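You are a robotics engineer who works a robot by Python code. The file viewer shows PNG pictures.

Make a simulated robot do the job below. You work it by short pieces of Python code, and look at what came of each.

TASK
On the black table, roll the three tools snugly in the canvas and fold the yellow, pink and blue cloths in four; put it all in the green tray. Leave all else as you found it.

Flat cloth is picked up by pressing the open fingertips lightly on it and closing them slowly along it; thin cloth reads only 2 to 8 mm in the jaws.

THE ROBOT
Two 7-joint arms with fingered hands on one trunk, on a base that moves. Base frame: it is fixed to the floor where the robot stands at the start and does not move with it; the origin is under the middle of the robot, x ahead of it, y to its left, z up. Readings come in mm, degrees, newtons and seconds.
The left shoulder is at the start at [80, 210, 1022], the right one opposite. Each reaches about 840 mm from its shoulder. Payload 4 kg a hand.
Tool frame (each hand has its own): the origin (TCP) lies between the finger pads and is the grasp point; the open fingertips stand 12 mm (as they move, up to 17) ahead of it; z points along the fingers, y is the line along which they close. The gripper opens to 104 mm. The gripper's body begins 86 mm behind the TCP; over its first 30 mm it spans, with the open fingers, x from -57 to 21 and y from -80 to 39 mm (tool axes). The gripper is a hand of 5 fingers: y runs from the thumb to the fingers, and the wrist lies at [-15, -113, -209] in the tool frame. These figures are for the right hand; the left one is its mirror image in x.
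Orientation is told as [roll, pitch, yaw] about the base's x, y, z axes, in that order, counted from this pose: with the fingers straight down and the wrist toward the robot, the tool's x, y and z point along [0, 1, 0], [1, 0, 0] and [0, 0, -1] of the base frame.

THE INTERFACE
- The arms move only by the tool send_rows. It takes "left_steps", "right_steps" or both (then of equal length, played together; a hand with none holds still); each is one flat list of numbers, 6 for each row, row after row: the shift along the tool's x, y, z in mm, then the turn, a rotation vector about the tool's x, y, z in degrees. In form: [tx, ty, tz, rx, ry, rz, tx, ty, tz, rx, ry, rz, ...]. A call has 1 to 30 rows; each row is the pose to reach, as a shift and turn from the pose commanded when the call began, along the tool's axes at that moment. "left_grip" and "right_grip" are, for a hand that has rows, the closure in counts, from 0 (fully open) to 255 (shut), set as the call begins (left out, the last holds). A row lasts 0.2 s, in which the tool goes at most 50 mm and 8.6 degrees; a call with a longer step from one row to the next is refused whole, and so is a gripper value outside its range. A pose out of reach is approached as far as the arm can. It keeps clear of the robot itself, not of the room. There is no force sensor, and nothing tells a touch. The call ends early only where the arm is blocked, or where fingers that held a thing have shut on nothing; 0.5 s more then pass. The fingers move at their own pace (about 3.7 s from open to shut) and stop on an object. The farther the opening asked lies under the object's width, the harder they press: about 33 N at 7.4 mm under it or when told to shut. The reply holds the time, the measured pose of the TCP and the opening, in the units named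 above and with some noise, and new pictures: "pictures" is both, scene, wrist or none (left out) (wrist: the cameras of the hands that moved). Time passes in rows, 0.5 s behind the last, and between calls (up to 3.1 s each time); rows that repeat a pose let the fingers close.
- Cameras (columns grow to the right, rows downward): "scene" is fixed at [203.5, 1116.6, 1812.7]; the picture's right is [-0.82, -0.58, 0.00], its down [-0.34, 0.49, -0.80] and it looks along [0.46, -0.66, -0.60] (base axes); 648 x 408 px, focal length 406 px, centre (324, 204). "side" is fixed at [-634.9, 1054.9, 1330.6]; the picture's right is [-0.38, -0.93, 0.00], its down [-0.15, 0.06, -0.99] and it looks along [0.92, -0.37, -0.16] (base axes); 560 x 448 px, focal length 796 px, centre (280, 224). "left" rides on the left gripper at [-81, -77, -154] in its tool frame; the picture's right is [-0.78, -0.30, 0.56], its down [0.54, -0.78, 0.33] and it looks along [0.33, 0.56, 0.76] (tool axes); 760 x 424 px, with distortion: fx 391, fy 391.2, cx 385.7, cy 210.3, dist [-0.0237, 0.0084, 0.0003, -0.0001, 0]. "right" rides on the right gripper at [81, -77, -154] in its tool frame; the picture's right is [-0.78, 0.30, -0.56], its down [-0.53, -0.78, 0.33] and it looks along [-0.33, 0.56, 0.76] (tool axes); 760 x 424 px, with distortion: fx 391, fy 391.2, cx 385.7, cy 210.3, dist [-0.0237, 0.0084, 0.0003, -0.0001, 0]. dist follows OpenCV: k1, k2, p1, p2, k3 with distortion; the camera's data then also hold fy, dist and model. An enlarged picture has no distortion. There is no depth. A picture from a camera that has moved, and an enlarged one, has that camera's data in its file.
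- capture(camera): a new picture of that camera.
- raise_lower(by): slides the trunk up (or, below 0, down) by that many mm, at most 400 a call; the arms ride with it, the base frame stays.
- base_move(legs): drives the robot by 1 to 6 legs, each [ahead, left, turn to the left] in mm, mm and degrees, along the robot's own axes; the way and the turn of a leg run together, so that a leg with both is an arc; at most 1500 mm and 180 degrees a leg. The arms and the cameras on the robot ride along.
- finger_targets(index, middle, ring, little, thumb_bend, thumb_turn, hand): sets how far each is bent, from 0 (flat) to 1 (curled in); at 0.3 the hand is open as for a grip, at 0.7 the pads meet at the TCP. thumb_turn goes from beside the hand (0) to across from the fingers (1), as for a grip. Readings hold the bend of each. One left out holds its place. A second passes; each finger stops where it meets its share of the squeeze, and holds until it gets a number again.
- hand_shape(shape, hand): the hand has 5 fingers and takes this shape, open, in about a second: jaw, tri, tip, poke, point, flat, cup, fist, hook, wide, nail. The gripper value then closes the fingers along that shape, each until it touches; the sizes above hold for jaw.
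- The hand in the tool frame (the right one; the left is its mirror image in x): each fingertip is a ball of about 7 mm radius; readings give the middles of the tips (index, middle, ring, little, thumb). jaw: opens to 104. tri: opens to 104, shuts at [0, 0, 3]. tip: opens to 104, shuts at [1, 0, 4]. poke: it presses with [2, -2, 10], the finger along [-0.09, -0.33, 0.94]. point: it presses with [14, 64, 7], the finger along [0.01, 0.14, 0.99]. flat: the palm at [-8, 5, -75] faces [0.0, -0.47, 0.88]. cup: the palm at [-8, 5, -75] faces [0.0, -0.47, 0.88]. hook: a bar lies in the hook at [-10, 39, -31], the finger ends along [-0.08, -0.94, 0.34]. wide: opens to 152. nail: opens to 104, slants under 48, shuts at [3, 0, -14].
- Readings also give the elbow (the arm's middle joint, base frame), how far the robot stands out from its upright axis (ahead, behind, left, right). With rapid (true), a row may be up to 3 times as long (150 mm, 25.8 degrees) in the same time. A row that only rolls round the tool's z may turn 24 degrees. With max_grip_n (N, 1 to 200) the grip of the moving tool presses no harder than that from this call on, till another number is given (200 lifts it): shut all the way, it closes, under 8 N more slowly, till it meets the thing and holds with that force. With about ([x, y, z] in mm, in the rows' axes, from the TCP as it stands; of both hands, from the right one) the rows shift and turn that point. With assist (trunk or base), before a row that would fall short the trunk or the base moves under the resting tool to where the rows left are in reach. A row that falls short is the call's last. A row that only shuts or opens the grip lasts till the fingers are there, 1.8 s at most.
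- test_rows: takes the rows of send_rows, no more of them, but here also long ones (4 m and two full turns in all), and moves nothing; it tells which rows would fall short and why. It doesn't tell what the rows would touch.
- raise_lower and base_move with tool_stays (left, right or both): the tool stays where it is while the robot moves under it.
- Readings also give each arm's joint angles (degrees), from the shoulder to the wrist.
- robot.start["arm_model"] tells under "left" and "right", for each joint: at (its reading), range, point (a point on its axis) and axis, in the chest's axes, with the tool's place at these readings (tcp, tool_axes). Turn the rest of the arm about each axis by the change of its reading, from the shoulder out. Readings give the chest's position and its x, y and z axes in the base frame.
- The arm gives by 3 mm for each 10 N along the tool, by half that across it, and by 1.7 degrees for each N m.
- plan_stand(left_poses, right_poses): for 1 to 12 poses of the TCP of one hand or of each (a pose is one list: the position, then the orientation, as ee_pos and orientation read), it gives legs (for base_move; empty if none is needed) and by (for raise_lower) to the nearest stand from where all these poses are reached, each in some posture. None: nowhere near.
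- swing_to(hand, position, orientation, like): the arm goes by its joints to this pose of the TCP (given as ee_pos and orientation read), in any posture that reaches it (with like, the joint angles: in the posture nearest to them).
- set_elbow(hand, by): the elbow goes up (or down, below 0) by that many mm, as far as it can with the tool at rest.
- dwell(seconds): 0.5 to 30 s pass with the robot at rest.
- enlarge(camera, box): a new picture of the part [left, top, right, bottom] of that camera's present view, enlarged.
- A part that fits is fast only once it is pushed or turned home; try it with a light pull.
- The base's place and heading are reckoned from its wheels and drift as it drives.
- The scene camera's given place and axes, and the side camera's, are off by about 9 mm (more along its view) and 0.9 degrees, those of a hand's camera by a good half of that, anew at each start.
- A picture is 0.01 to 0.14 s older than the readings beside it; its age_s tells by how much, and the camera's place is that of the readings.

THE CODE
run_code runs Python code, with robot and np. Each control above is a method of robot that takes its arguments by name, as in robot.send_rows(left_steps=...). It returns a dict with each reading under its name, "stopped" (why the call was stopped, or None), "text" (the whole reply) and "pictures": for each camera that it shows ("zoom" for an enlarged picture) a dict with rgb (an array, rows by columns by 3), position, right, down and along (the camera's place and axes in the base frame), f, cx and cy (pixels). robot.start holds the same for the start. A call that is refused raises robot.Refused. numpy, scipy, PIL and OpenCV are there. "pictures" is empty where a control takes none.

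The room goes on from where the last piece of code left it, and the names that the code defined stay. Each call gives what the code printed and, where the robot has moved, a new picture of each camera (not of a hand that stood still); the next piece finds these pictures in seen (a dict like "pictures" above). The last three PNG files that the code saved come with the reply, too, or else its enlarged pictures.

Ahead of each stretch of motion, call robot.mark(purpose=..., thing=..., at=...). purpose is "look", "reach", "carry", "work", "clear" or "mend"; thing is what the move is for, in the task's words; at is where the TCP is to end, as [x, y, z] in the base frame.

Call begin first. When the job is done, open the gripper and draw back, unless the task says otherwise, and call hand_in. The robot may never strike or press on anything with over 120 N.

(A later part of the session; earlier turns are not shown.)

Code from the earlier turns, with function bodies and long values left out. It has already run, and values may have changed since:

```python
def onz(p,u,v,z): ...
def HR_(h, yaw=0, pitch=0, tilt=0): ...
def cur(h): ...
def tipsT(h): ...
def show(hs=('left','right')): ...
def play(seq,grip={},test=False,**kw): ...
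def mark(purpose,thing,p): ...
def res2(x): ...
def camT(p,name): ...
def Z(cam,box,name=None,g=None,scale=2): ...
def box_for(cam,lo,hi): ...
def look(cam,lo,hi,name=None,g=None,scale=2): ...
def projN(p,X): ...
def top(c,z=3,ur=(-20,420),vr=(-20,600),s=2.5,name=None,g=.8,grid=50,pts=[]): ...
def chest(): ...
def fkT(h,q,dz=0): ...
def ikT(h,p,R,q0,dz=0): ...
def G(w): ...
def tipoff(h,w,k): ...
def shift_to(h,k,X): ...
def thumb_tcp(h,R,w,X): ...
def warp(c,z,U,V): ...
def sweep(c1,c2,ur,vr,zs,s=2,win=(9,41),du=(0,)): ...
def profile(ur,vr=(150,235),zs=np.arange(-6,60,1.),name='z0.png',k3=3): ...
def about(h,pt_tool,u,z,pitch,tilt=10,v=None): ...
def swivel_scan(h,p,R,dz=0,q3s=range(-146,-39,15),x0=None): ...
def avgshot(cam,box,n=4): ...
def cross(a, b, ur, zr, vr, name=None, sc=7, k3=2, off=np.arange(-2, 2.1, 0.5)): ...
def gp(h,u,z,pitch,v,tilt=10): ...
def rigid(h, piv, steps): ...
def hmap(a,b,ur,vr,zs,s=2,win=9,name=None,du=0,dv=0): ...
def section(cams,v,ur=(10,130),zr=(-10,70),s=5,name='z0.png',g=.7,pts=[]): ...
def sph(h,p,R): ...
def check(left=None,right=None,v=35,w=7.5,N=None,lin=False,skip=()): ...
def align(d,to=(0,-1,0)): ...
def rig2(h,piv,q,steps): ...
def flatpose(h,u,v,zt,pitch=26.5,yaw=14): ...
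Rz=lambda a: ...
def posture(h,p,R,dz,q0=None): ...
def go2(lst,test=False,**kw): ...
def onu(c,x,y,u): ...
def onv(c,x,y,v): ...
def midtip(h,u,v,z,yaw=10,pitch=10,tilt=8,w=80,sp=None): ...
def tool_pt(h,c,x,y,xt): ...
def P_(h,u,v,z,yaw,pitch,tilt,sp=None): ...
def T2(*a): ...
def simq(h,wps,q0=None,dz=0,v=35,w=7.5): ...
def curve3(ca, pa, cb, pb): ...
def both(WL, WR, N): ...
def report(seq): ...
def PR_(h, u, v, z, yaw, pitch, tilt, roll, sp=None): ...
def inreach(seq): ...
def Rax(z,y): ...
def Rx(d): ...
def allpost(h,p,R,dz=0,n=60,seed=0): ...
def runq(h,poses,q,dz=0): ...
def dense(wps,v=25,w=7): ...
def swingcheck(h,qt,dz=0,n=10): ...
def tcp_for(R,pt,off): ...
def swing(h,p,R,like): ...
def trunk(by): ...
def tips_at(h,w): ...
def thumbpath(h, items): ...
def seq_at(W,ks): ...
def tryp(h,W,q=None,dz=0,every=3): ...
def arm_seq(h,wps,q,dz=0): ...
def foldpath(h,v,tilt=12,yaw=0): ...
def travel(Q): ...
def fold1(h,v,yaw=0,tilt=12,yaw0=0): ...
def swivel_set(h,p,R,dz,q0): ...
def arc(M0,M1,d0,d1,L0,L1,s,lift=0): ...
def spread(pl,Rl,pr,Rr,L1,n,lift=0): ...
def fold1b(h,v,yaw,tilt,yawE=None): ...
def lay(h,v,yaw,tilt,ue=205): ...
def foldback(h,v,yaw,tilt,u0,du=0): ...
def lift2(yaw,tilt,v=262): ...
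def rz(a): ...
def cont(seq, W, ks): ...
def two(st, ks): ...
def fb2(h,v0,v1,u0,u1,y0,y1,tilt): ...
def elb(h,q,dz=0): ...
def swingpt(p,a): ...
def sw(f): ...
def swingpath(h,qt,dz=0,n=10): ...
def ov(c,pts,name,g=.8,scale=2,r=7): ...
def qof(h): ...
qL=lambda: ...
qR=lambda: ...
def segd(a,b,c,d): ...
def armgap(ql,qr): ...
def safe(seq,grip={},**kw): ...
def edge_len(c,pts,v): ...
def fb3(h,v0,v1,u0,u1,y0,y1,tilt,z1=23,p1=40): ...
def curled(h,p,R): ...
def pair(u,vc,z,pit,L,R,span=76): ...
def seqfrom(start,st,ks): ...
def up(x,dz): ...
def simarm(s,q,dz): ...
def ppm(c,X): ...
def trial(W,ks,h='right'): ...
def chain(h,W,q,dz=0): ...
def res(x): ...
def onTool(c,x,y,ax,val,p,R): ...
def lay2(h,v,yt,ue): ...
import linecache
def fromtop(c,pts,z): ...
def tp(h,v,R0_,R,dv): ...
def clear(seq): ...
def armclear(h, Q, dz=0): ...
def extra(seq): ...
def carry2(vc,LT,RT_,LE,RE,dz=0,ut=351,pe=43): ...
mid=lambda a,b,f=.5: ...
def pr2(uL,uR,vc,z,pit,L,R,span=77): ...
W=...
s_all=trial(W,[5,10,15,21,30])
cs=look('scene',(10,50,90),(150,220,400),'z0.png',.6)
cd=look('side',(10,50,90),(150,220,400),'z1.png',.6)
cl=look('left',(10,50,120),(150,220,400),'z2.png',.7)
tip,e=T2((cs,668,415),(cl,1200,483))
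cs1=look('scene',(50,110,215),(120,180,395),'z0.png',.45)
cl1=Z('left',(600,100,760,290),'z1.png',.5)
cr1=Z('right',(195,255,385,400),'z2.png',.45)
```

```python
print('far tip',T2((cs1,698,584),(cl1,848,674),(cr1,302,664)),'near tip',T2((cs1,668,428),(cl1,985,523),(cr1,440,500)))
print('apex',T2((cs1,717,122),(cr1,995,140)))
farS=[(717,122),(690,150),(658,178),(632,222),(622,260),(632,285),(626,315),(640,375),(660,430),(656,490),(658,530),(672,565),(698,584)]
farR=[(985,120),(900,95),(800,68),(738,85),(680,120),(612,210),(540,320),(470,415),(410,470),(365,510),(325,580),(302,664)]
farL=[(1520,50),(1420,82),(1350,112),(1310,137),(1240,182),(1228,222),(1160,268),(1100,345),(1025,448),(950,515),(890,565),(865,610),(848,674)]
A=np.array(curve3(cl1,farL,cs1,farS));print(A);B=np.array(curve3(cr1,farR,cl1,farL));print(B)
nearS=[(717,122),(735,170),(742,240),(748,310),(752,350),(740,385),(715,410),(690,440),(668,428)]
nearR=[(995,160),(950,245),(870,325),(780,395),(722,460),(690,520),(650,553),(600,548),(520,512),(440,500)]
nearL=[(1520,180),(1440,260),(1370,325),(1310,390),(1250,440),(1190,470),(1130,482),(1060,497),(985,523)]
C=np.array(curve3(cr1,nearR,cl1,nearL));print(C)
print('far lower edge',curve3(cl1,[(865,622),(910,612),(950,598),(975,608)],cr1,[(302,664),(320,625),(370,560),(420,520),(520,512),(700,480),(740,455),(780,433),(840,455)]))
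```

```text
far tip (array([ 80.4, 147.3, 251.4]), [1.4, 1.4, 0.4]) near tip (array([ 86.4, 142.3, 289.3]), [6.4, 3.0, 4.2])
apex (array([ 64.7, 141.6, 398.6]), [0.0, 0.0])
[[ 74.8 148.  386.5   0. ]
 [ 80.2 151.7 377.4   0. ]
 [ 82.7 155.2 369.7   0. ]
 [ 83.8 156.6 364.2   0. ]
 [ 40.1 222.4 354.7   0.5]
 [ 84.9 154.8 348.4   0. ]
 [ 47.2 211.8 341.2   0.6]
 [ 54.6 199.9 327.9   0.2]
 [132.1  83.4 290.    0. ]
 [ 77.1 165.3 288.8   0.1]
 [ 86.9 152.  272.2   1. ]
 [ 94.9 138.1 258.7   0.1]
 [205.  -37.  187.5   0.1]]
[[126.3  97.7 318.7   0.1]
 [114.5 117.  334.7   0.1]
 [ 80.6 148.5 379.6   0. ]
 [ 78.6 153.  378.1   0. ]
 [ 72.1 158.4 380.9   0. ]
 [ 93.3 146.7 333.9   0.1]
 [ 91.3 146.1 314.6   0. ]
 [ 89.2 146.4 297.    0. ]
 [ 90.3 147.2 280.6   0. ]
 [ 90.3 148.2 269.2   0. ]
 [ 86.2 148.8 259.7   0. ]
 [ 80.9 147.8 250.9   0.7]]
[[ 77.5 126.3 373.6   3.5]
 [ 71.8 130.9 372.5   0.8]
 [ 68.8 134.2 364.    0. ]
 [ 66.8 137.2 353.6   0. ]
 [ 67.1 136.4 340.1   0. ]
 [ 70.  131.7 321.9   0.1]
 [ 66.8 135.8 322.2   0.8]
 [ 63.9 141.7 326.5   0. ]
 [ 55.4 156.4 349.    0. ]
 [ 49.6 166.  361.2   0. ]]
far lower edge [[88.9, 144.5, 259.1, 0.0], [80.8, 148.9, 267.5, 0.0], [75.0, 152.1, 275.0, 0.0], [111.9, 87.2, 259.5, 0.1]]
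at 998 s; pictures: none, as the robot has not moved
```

```python
for x,y in[(865,622),(910,612),(950,598),(975,608),(988,615)]: print([onu(cl1,x/2,y/2,u).round().tolist() for u in(84,90,96)])
print('side',[onu(cd,x/2,y/2,89).round().tolist() for x,y in[(527,330),(545,390),(575,383),(590,385)]])
print('right cam',[onz(cr1,x/2,y/2,z).round().tolist() for x,y,z in[(740,455,268),(780,433,268),(840,455,268)]])
for yaw in(-20,-10,0,10):
  for tl_ in(80,90,100):
    R=HR_('left',yaw,4,tl_);p=np.array([89,132,271.])
    s=seq_at({'left':[(p-110*R[:,2],R),(p,R)]},[8,14])
    m=runq('left',s['left'],qL(),0);print(yaw,tl_,m[:4],m[4][-1].round(),elb('left',m[4][-1]).round(),inreach(s))
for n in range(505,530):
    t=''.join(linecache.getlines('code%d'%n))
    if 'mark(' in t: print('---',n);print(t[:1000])
```

```text
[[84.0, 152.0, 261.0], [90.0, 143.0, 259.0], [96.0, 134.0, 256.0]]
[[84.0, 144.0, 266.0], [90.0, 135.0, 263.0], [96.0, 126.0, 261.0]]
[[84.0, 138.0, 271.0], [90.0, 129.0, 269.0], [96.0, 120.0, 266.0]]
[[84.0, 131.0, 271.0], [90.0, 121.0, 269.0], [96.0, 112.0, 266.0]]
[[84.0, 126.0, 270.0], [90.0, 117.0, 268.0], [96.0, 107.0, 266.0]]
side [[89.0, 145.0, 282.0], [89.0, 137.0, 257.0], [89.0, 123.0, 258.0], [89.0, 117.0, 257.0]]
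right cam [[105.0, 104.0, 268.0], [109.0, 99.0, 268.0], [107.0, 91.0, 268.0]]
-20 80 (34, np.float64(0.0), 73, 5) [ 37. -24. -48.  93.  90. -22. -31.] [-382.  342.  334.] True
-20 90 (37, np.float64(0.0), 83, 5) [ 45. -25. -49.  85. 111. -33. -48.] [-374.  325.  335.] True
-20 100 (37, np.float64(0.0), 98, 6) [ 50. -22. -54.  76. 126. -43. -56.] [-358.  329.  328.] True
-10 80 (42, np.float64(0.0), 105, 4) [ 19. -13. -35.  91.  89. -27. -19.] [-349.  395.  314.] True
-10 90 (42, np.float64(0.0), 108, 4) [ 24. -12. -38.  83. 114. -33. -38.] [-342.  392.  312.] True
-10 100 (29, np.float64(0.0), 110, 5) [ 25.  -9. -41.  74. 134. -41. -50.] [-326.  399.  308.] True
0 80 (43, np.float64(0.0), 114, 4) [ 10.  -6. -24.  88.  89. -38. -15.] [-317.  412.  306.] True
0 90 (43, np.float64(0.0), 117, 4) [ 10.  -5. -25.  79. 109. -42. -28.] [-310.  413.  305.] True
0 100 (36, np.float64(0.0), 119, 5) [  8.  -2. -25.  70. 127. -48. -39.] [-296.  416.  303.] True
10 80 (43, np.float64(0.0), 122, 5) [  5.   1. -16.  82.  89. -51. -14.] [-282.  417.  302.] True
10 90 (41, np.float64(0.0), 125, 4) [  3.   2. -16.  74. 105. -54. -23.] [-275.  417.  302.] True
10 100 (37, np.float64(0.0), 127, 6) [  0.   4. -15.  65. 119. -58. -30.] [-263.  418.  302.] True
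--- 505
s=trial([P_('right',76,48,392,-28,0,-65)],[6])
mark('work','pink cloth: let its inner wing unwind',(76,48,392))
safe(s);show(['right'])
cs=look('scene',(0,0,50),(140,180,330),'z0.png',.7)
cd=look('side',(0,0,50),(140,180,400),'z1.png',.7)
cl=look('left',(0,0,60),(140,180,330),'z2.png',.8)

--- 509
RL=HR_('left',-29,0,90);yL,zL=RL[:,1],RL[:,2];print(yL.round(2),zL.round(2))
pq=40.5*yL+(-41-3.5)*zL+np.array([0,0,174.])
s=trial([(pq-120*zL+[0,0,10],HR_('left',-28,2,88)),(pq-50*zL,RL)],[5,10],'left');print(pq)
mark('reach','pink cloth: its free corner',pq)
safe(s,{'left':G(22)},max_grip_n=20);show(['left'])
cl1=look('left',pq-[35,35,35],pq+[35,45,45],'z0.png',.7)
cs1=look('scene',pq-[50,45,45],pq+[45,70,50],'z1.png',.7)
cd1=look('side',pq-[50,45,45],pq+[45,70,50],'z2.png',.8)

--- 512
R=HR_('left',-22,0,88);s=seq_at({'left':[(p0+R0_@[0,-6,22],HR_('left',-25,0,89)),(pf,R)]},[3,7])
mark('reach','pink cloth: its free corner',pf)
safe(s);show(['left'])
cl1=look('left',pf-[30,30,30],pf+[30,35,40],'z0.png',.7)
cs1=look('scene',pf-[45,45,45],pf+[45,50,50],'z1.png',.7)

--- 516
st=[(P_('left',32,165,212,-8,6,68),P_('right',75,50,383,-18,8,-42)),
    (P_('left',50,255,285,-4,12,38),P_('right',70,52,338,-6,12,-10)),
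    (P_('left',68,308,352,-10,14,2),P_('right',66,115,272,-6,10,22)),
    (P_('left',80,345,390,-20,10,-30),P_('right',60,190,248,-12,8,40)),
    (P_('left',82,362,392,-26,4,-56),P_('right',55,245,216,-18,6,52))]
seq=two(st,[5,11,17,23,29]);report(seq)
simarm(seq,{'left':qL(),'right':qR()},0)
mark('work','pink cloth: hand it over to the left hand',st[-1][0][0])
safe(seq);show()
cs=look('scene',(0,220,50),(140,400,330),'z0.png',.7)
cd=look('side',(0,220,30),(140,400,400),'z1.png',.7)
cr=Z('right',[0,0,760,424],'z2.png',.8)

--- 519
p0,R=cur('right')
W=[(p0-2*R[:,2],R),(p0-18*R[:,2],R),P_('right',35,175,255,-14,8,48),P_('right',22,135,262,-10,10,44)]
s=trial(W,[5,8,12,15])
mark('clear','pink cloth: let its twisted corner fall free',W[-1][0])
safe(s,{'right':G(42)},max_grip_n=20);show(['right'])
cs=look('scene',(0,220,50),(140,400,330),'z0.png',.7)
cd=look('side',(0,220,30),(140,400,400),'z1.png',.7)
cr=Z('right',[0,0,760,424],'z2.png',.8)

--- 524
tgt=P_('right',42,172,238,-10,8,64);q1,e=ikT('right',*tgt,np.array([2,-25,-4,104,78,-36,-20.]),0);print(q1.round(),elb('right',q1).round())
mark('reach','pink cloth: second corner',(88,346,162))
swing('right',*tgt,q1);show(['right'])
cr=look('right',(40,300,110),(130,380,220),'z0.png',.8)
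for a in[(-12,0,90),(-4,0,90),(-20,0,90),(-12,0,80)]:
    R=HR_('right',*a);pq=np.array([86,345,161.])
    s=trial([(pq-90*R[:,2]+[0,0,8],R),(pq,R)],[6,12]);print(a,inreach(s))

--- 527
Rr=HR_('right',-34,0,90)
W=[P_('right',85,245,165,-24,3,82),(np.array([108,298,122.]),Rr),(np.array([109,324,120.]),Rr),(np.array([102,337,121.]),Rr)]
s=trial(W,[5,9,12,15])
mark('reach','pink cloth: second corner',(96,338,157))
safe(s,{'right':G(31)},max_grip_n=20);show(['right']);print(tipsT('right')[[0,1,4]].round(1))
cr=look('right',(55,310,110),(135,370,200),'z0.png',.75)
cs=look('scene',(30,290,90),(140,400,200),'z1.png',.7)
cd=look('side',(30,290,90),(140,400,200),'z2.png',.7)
at 998 s; pictures: scene, side
```

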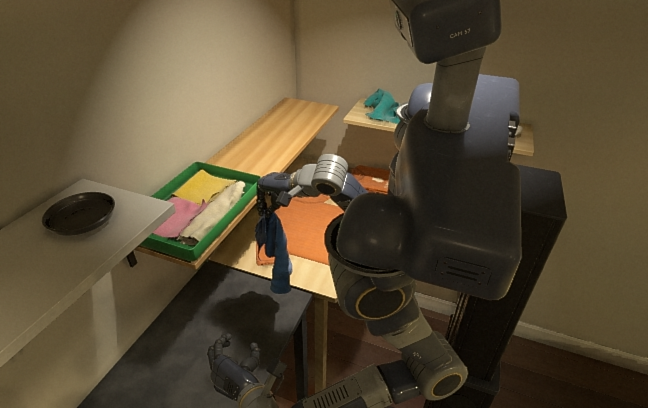

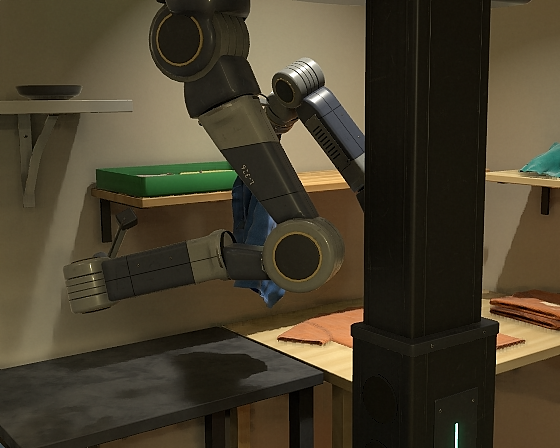

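```python
RL=HR_('left',-12,3,88);pq=np.array([92,133,274.])
print(RL.round(2))
s=trial([(pq-130*RL[:,2]+[-8,0,-12],HR_('left',-14,6,80)),(pq-48*RL[:,2],RL)],[6,11],'left')
mark('reach','blue cloth: its free corner',pq)
safe(s,{'left':G(26)},max_grip_n=20);show(['left'])
cl1=look('left',pq-[35,35,35],pq+[35,45,45],'z0.png',.55)
cs1=look('scene',pq-[50,45,45],pq+[45,60,50],'z1.png',.5)
cd1=look('side',pq-[50,45,45],pq+[45,60,60],'z2.png',.6)
```

```text
[[ 0.   1.   0.2]
 [ 0.1  0.2 -1. ]
 [-1.   0.1 -0. ]]
(41, np.float64(0.0), 102, 3) [[27.0, -23.0, -12.0, 98.0, 91.0, -54.0, -26.0], [27.0, -18.0, -29.0, 90.0, 100.0, -41.0, -27.0]]
rows 11 span 136 290 {}
max step 24.0
left t 1000.6 pos [ 82.9 180.3 275.5] err [ 1.   0.4 -0.2] rot err [-0.3  0.3  0.1] open 27.8 elbow [-368.  373.  322.] q [ 26. -18. -28.  90. 100. -41. -27.]
at 1001 s; pictures: scene, left, side, z0.png, z1.png, z2.png
```

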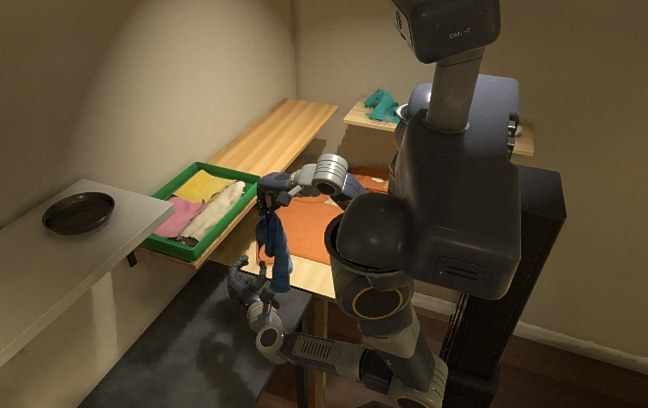

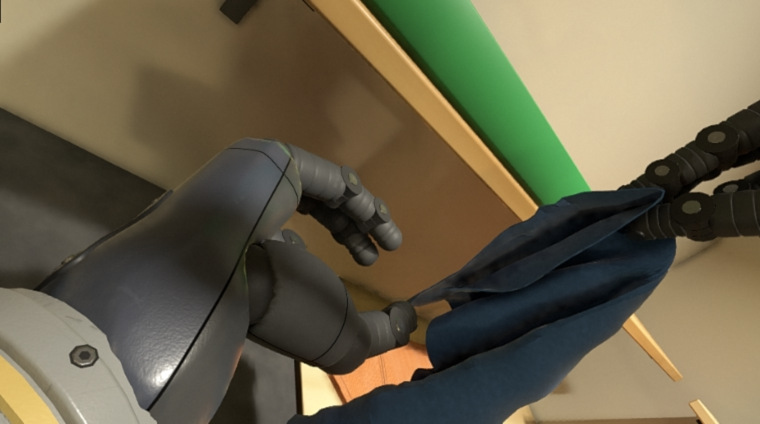

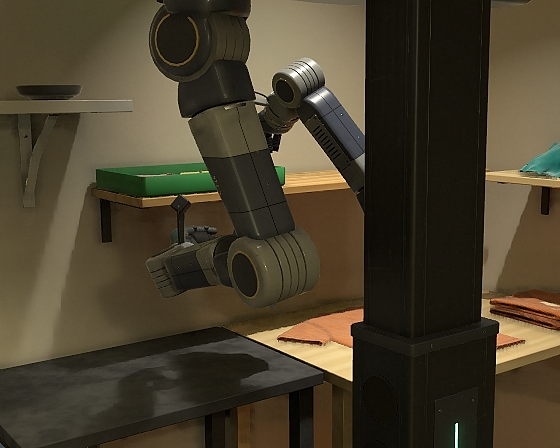

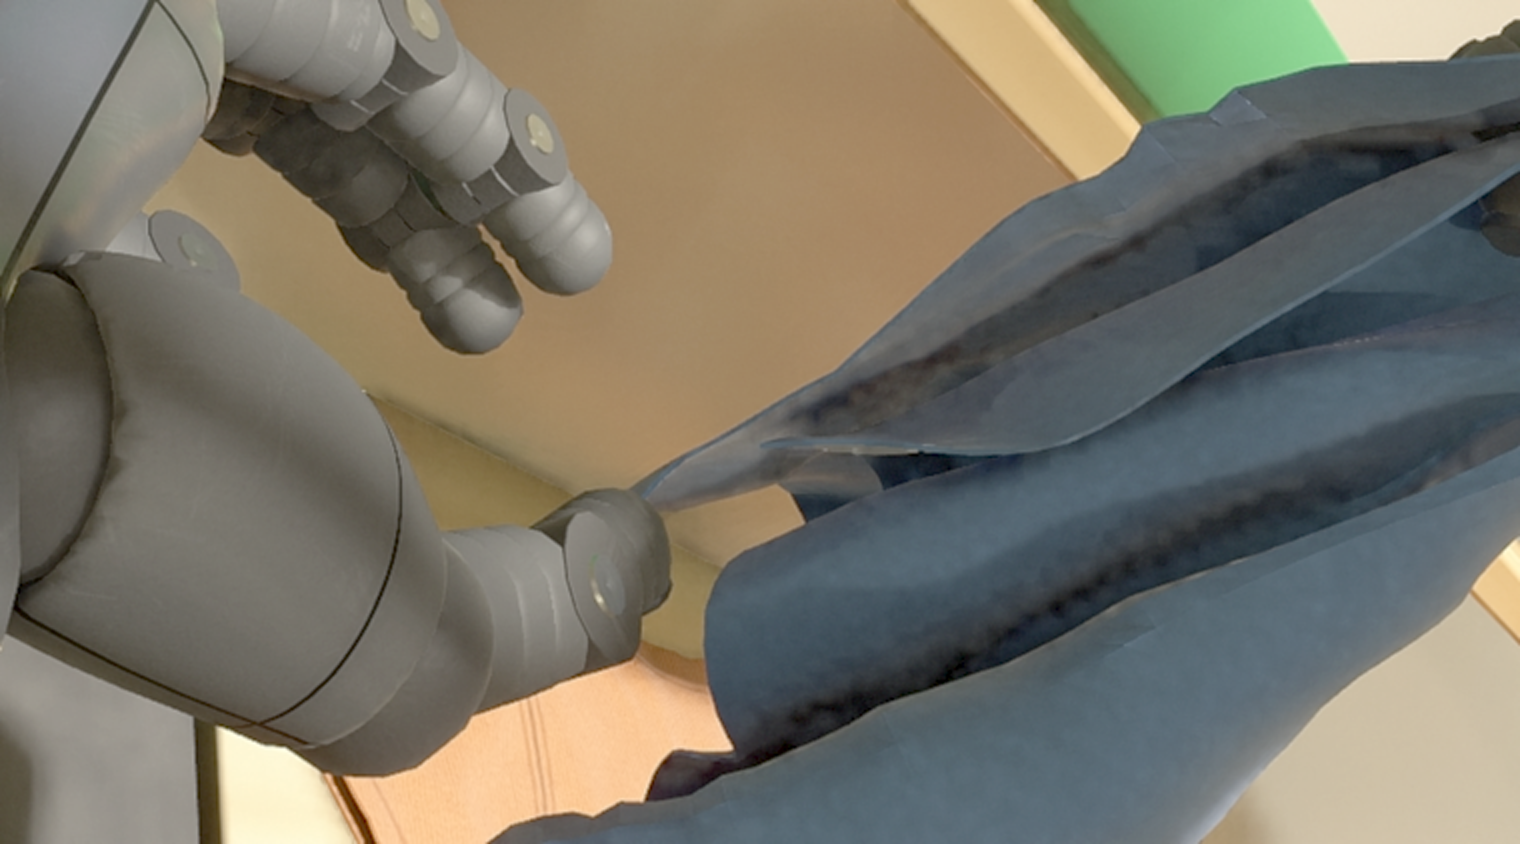

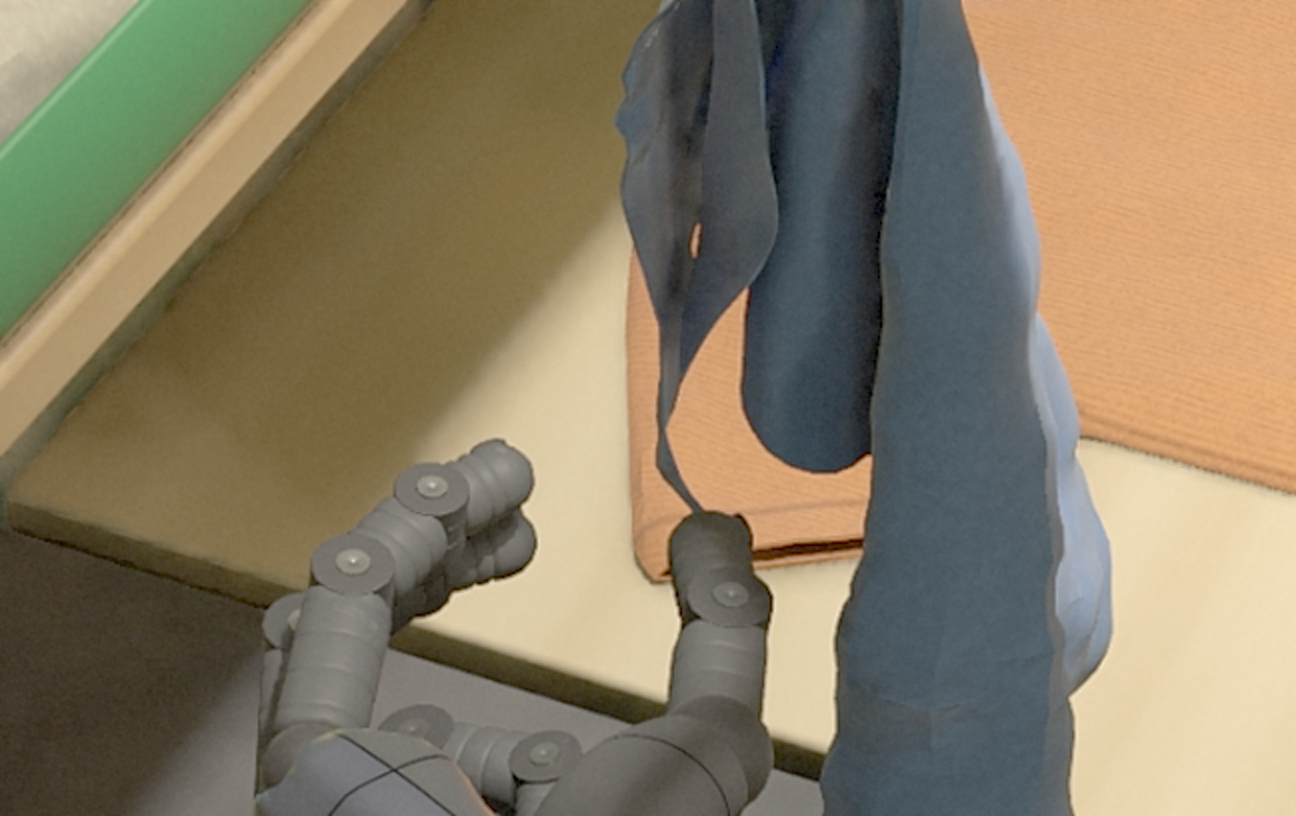

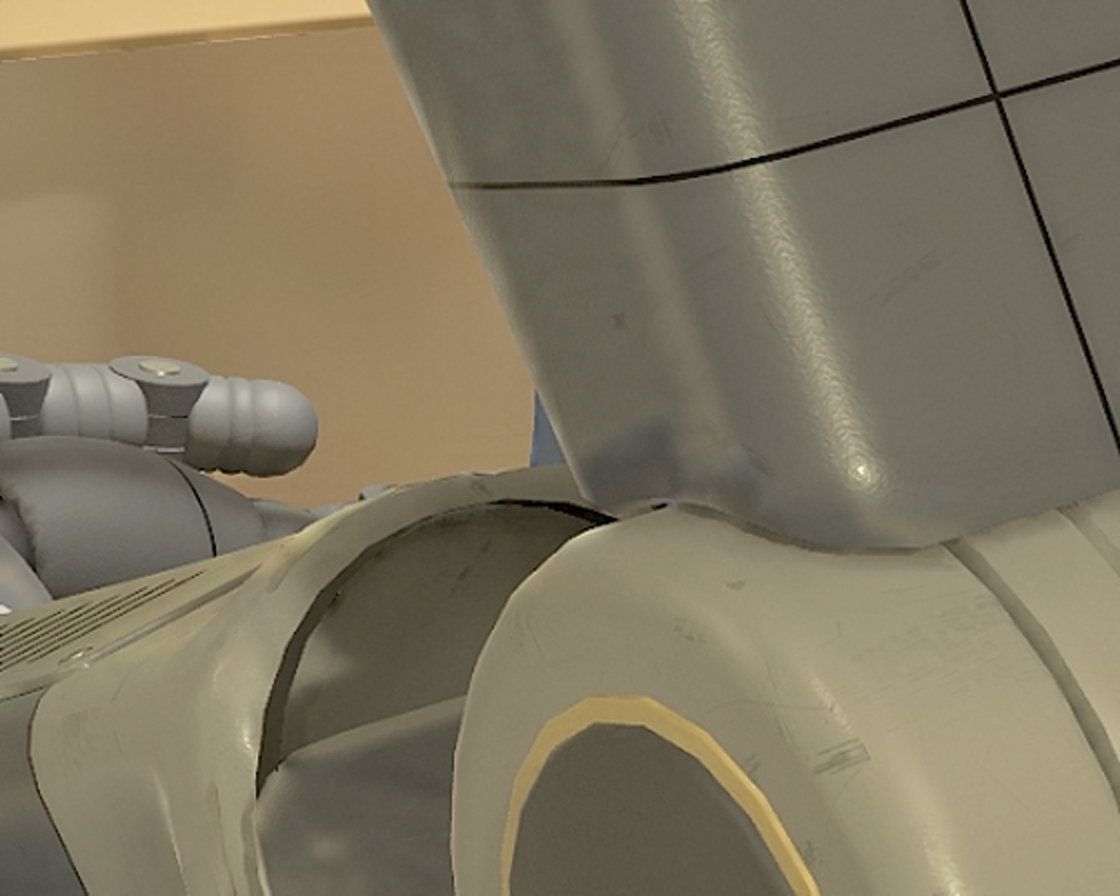

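```python
cr1=Z('right',(195,295,305,385),'z2.png',.45)
cl2=Z('left',(405,260,500,330),'z0.png',.5)
cs2=look('scene',(70,125,250),(105,160,300),'z1.png',.5)
```

```text
at 1001 s; pictures: z2.png, z0.png, z1.png
```

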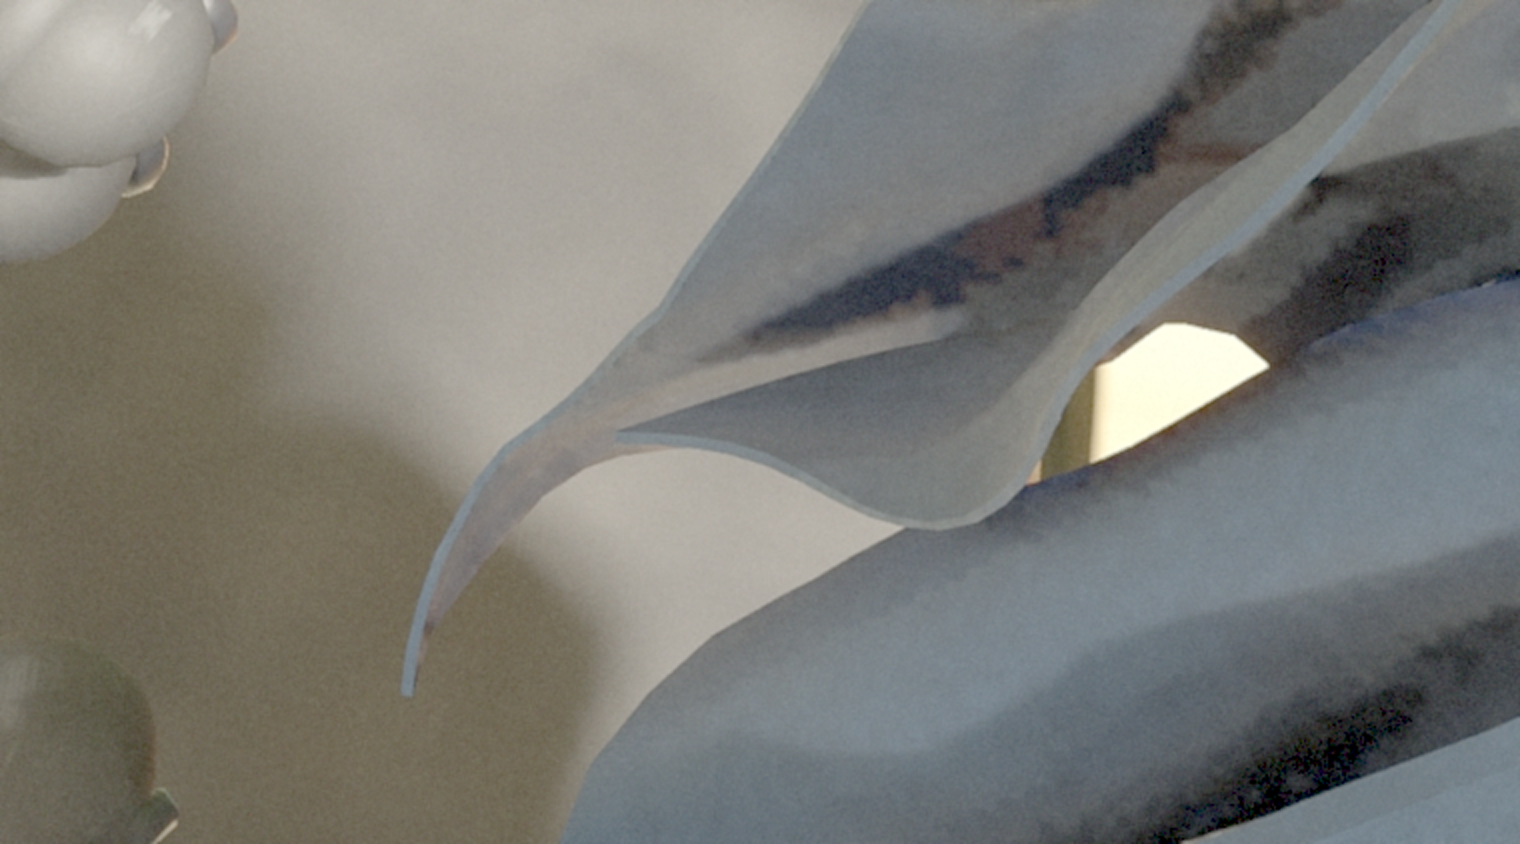

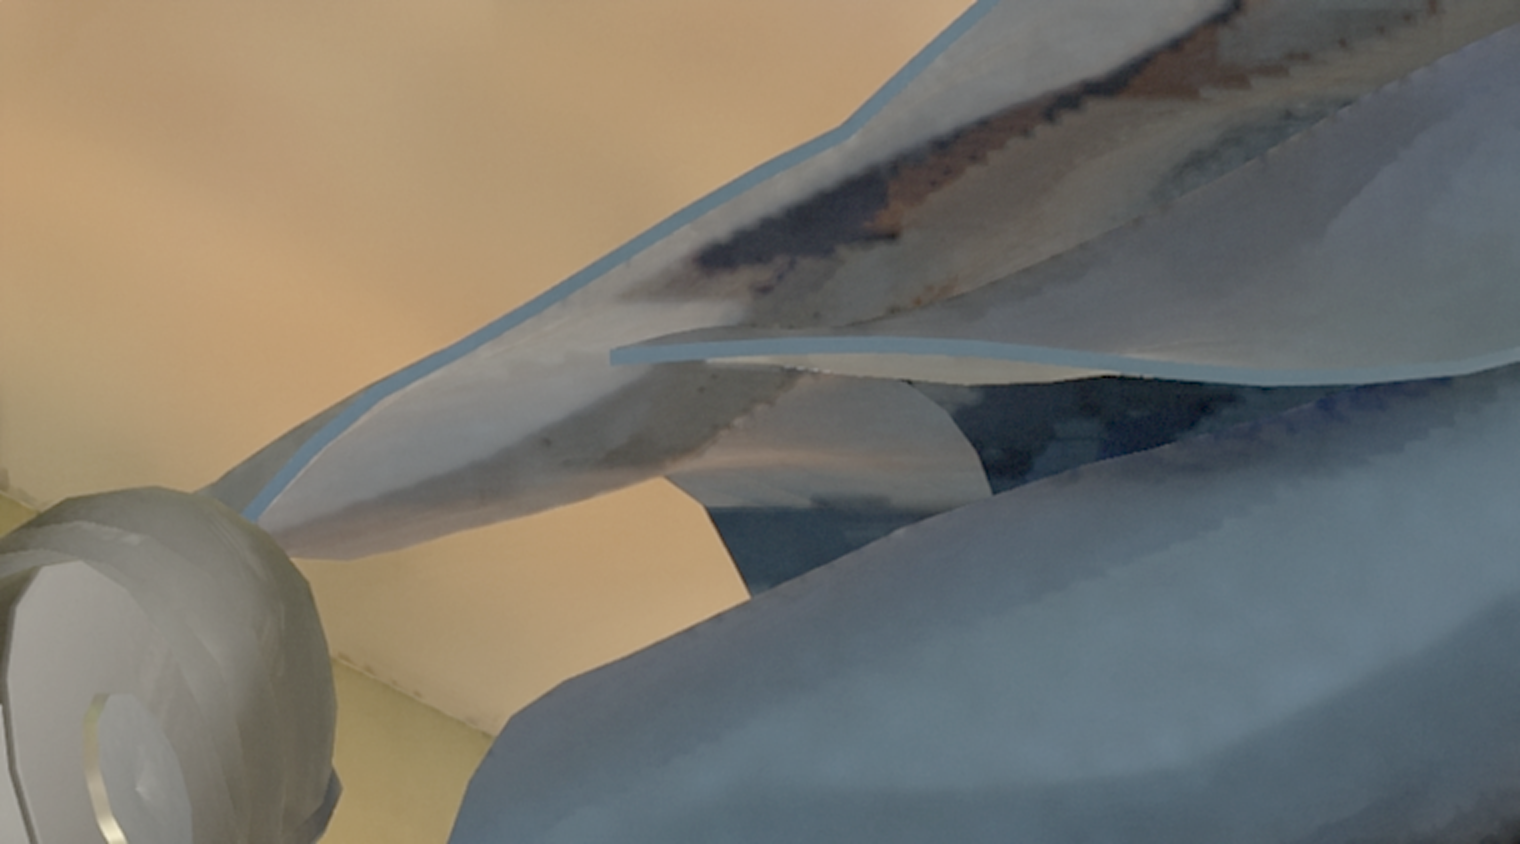

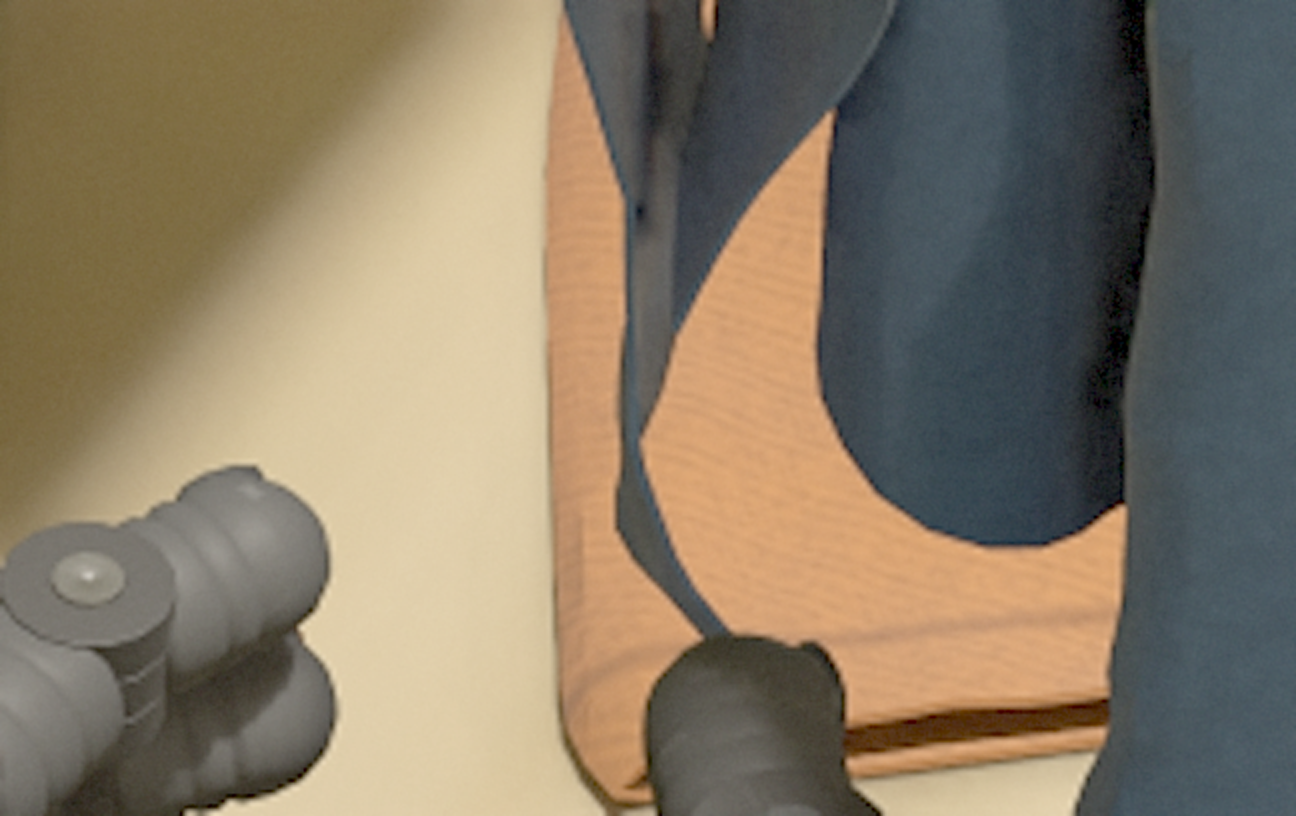

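```python
print('near tip',T2((cr1,617,436),(cl2,612,357)),'kink',T2((cr1,662,308),(cl2,845,128)),'far bend',T2((cr1,505,448),(cl2,375,395)))
print('far tip',T2((cr1,407,695),(cl,1200,483)))
print('near hem',np.array(curve3(cl2,[(700,350),(850,343),(1000,350),(1150,367),(1300,378),(1450,368)],cr1,[(617,436),(700,443),(770,462),(850,500),(920,525),(980,518),(1025,480),(1060,410)])))
print('far hem',np.array(curve3(cl2,[(250,515),(300,455),(375,395),(470,340),(600,265),(720,195),(845,128)],cr1,[(407,695),(420,610),(440,550),(475,490),(505,448),(570,400),(620,345),(662,308)])))
print('far low',np.array(curve3(cl2,[(290,555),(350,557),(450,533),(560,505),(665,477),(705,507),(750,595)],cr1,[(407,695),(430,625),(490,555),(545,495),(600,462),(680,448),(900,420),(1100,362),(1170,323),(1230,335),(1268,366)])))
```

```text
near tip (array([ 84.7, 144.6, 285.9]), [0.0, 0.0]) kink (array([ 86. , 147.5, 301.6]), [0.1, 0.1]) far bend (array([ 87.2, 149. , 276. ]), [0.1, 0.1])
far tip (array([ 81.7, 147. , 250.8]), [1.5, 1.5])
near hem [[ 82.9 144.  289.8   0. ]
 [ 80.3 142.  295.9   0. ]
 [ 77.3 139.8 301.4   0. ]
 [ 73.8 137.9 306.6   0. ]
 [ 70.5 136.5 312.    0. ]
 [ 67.3 136.3 317.9   0. ]]
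far hem [[ 85.1 149.4 268.1   0. ]
 [ 86.4 149.2 271.4   0. ]
 [ 86.9 149.2 276.1   0. ]
 [ 87.2 148.2 281.1   0. ]
 [ 87.2 147.5 288.2   0. ]
 [ 86.7 147.6 295.    0. ]
 [ 85.8 147.7 301.7   0.1]]
far low [[ 84.1 146.4 267.8   0. ]
 [ 81.1 148.1 271.7   0. ]
 [ 78.  149.9 277.8   0. ]
 [ 75.1 151.6 284.2   0. ]
 [ 72.4 153.2 289.9   0. ]
 [ 68.7 155.4 292.1   0. ]
 [ 63.8 156.2 292.9   0.1]]
at 1001 s; pictures: none, as the robot has not moved
```

```python
RL=HR_('left',-10,3,88);pq=np.array([90,134,271.5])
s=seq_at({'left':[(pq-22*RL[:,2],RL),(pq,RL)]},[3,6]);safe(s)
cl1=look('left',pq-[35,35,35],pq+[35,45,45],'z0.png',.55)
cs1=look('scene',pq-[50,45,45],pq+[45,60,50],'z1.png',.5)
cr1=Z('right',(185,285,325,395),'z2.png',.5);print(tipsT('left')[[0,1,4]].round(1))
```

```text
[[110.2 132.4 281.2]
 [112.2 133.  264.6]
 [ 70.1 127.  269.7]]
at 1003 s; pictures: scene, left, side, z0.png, z1.png, z2.png
```

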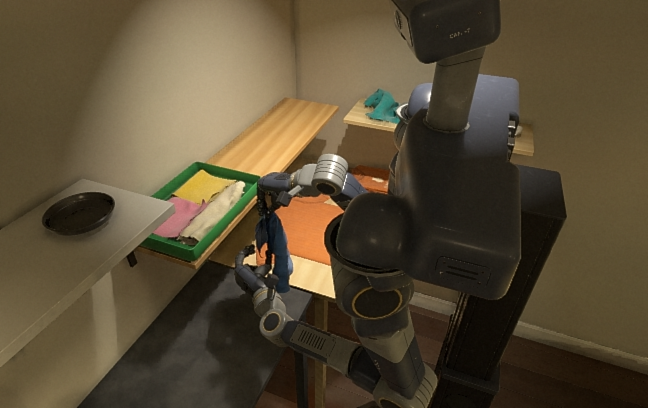

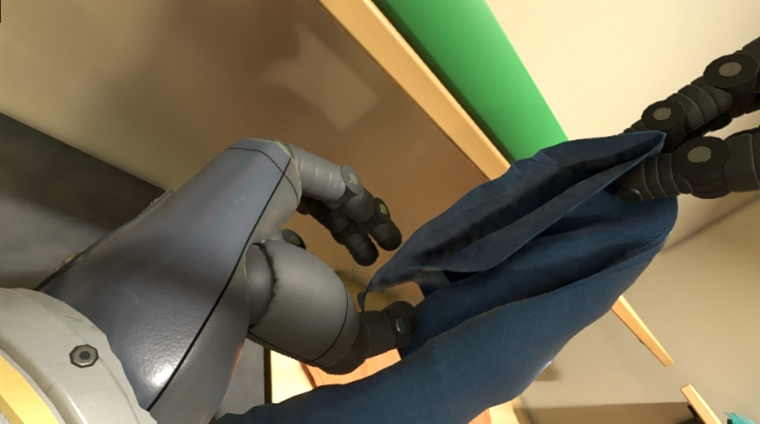

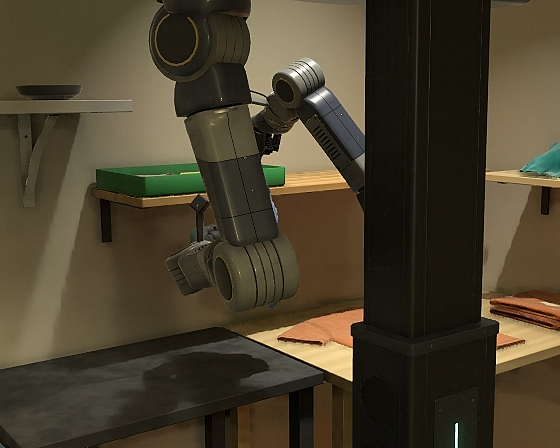

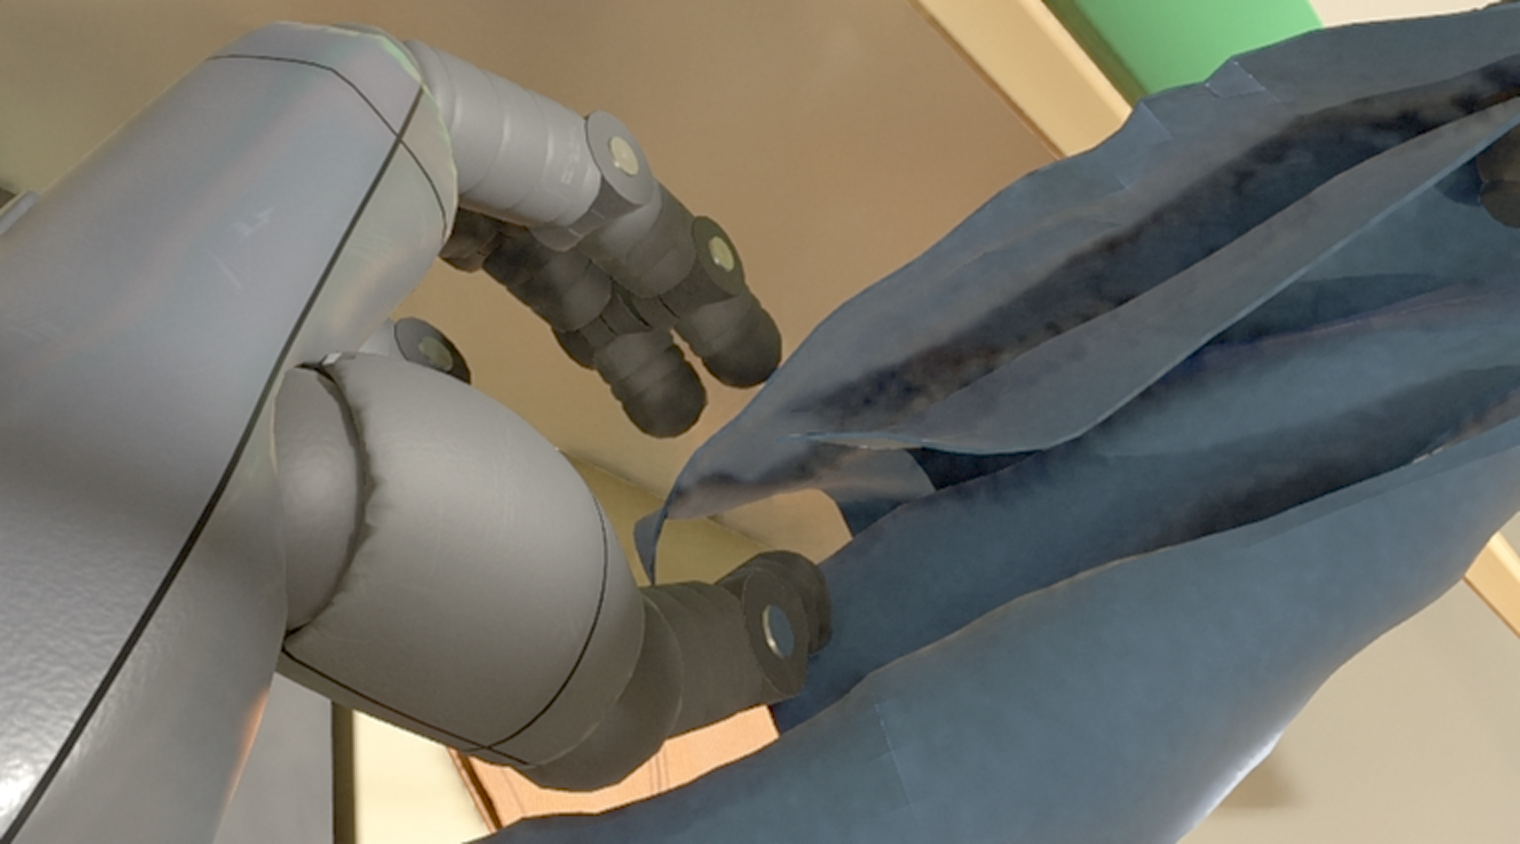

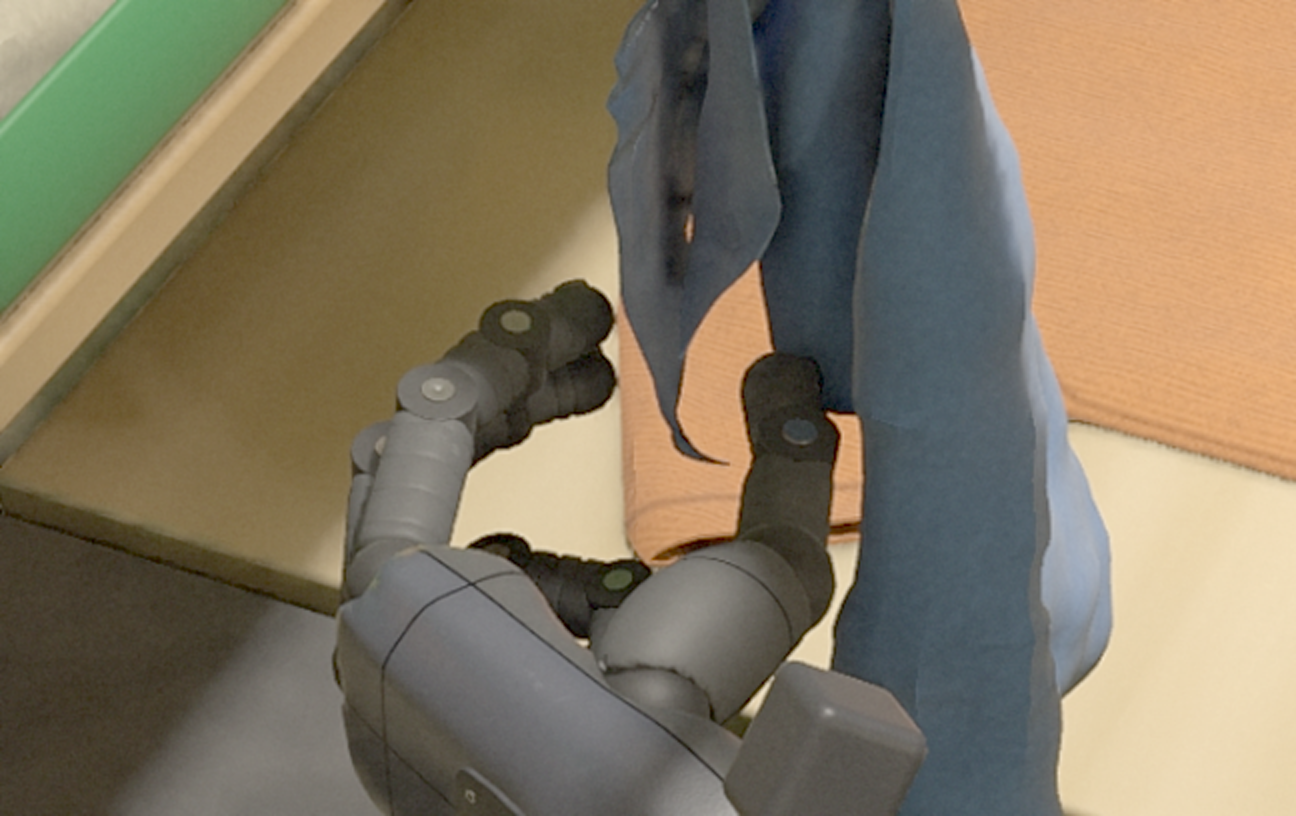

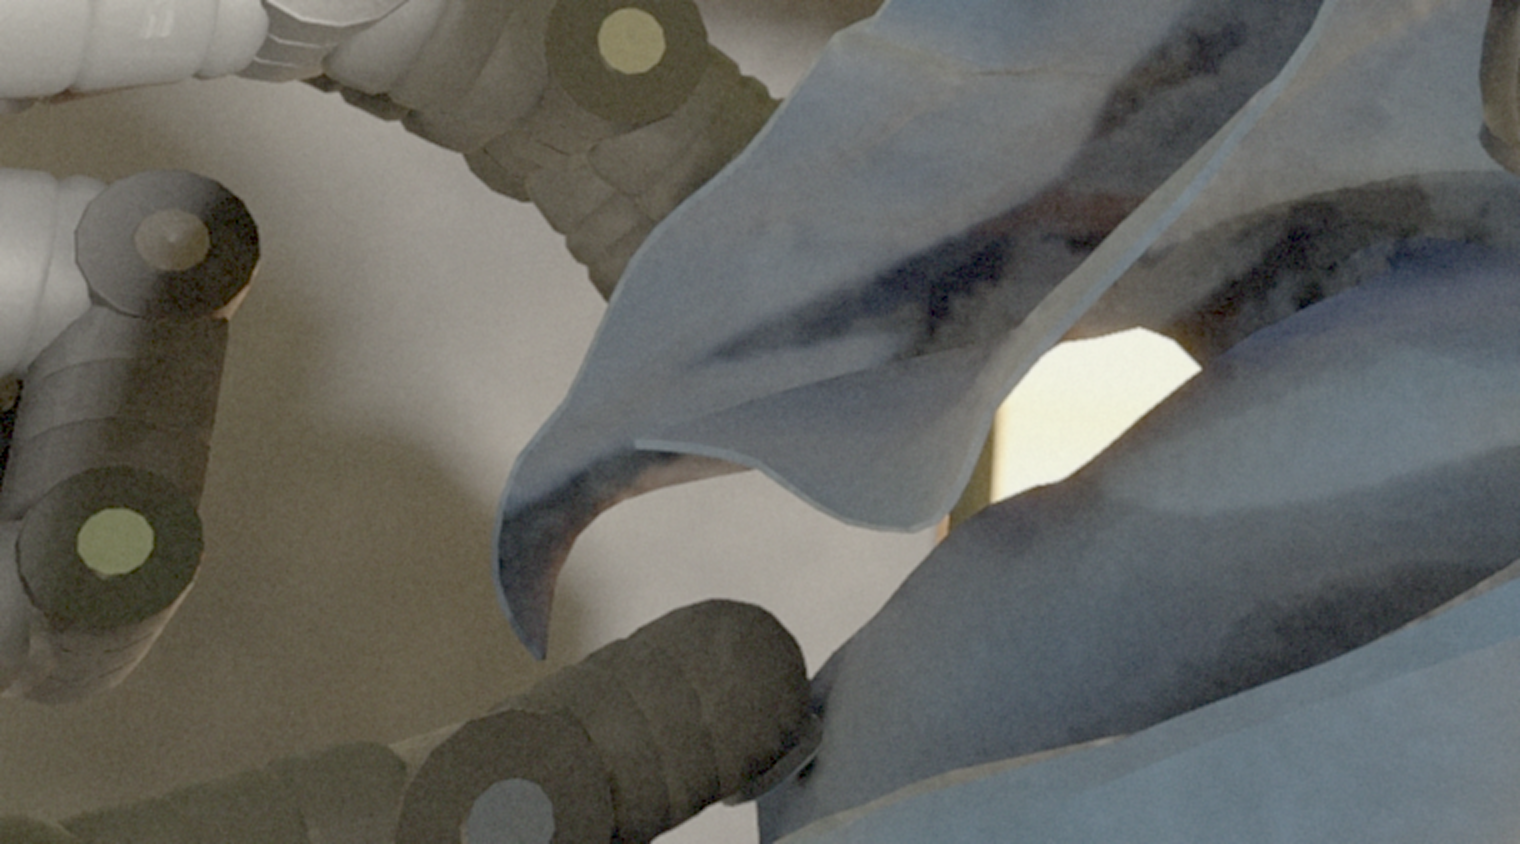

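```python
print('near tip',T2((cr1,636,443),(cl1,803,435),(cs1,683,355)),'far tip',T2((cr1,543,658),(cl1,652,583),(cs1,728,463)))
print('far hem',np.array(curve3(cl1,[(657,545),(665,505),(690,460),(735,420),(780,365)],cr1,[(543,658),(510,610),(496,560),(500,500),(520,455),(560,410),(600,320),(640,250)])))
print('far low',np.array(curve3(cl1,[(640,550),(636,525),(680,519),(720,513),(770,495),(820,488)],cr1,[(543,658),(550,600),(572,540),(610,505),(680,485),(755,470),(900,420),(1060,342),(1140,327)])))
print('far low s',np.array(curve3(cs1,[(710,461),(685,455),(673,440)],cr1,[(543,658),(550,600),(572,540),(610,505),(680,485),(755,470)])))
```

```text
near tip (array([ 81.6, 143.7, 290.5]), [0.5, 0.3, 0.8]) far tip (array([ 77.8, 138.9, 257.2]), [0.1, 1.1, 1.1])
far hem [[ 80.3 144.1 262.7   0. ]
 [ 83.2 146.9 267.7   0. ]
 [ 86.2 148.3 274.7   0. ]
 [ 87.8 147.6 283.3   0. ]
 [ 90.4 148.5 293.4   0. ]]
far low [[ 86.2 138.  255.    0. ]
 [ 94.2 133.7 252.    0. ]
 [ 84.9 140.1 265.    0. ]
 [ 79.5 142.9 273.8   0. ]
 [ 74.9 145.7 284.1   0. ]
 [ 69.3 148.5 293.1   0. ]]
far low s [[ 80.6 138.9 257.    0. ]
 [ 86.9 137.9 255.5   0. ]
 [ 90.2 136.5 257.1   0. ]]
at 1003 s; pictures: none, as the robot has not moved
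```

```python
s=seq_at({'left':[(pq+[-1,0.5,2],RL)]},[1]);safe(s)
play({'left':[cur('left')]},{'left':255},max_grip_n=20);show(['left'])
cl1=look('left',pq-[35,35,35],pq+[35,45,45],'z0.png',.55)
cs1=look('scene',pq-[50,45,45],pq+[45,60,50],'z1.png',.5)
cr1=Z('right',(185,285,325,395),'z2.png',.5);print(tipsT('left')[[0,1,4]].round(1), np.linalg.norm(cur('left')[0]-cur('right')[0]))
```

```text
left t 1006.1 pos [ 89.4 133.8 274.3] err [ 0.4 -0.7  0.8] rot err [-0.3  0.4  0.3] open 0.0 elbow [-349.  387.  314.] q [ 26. -14. -38.  87. 105. -32. -30.]
[[ 90.3 129.9 285.2]
 [ 90.5 130.3 265.1]
 [ 83.4 129.9 274.9]] 123.7396460314963
at 1007 s; pictures: scene, left, side, z0.png, z1.png, z2.png
```

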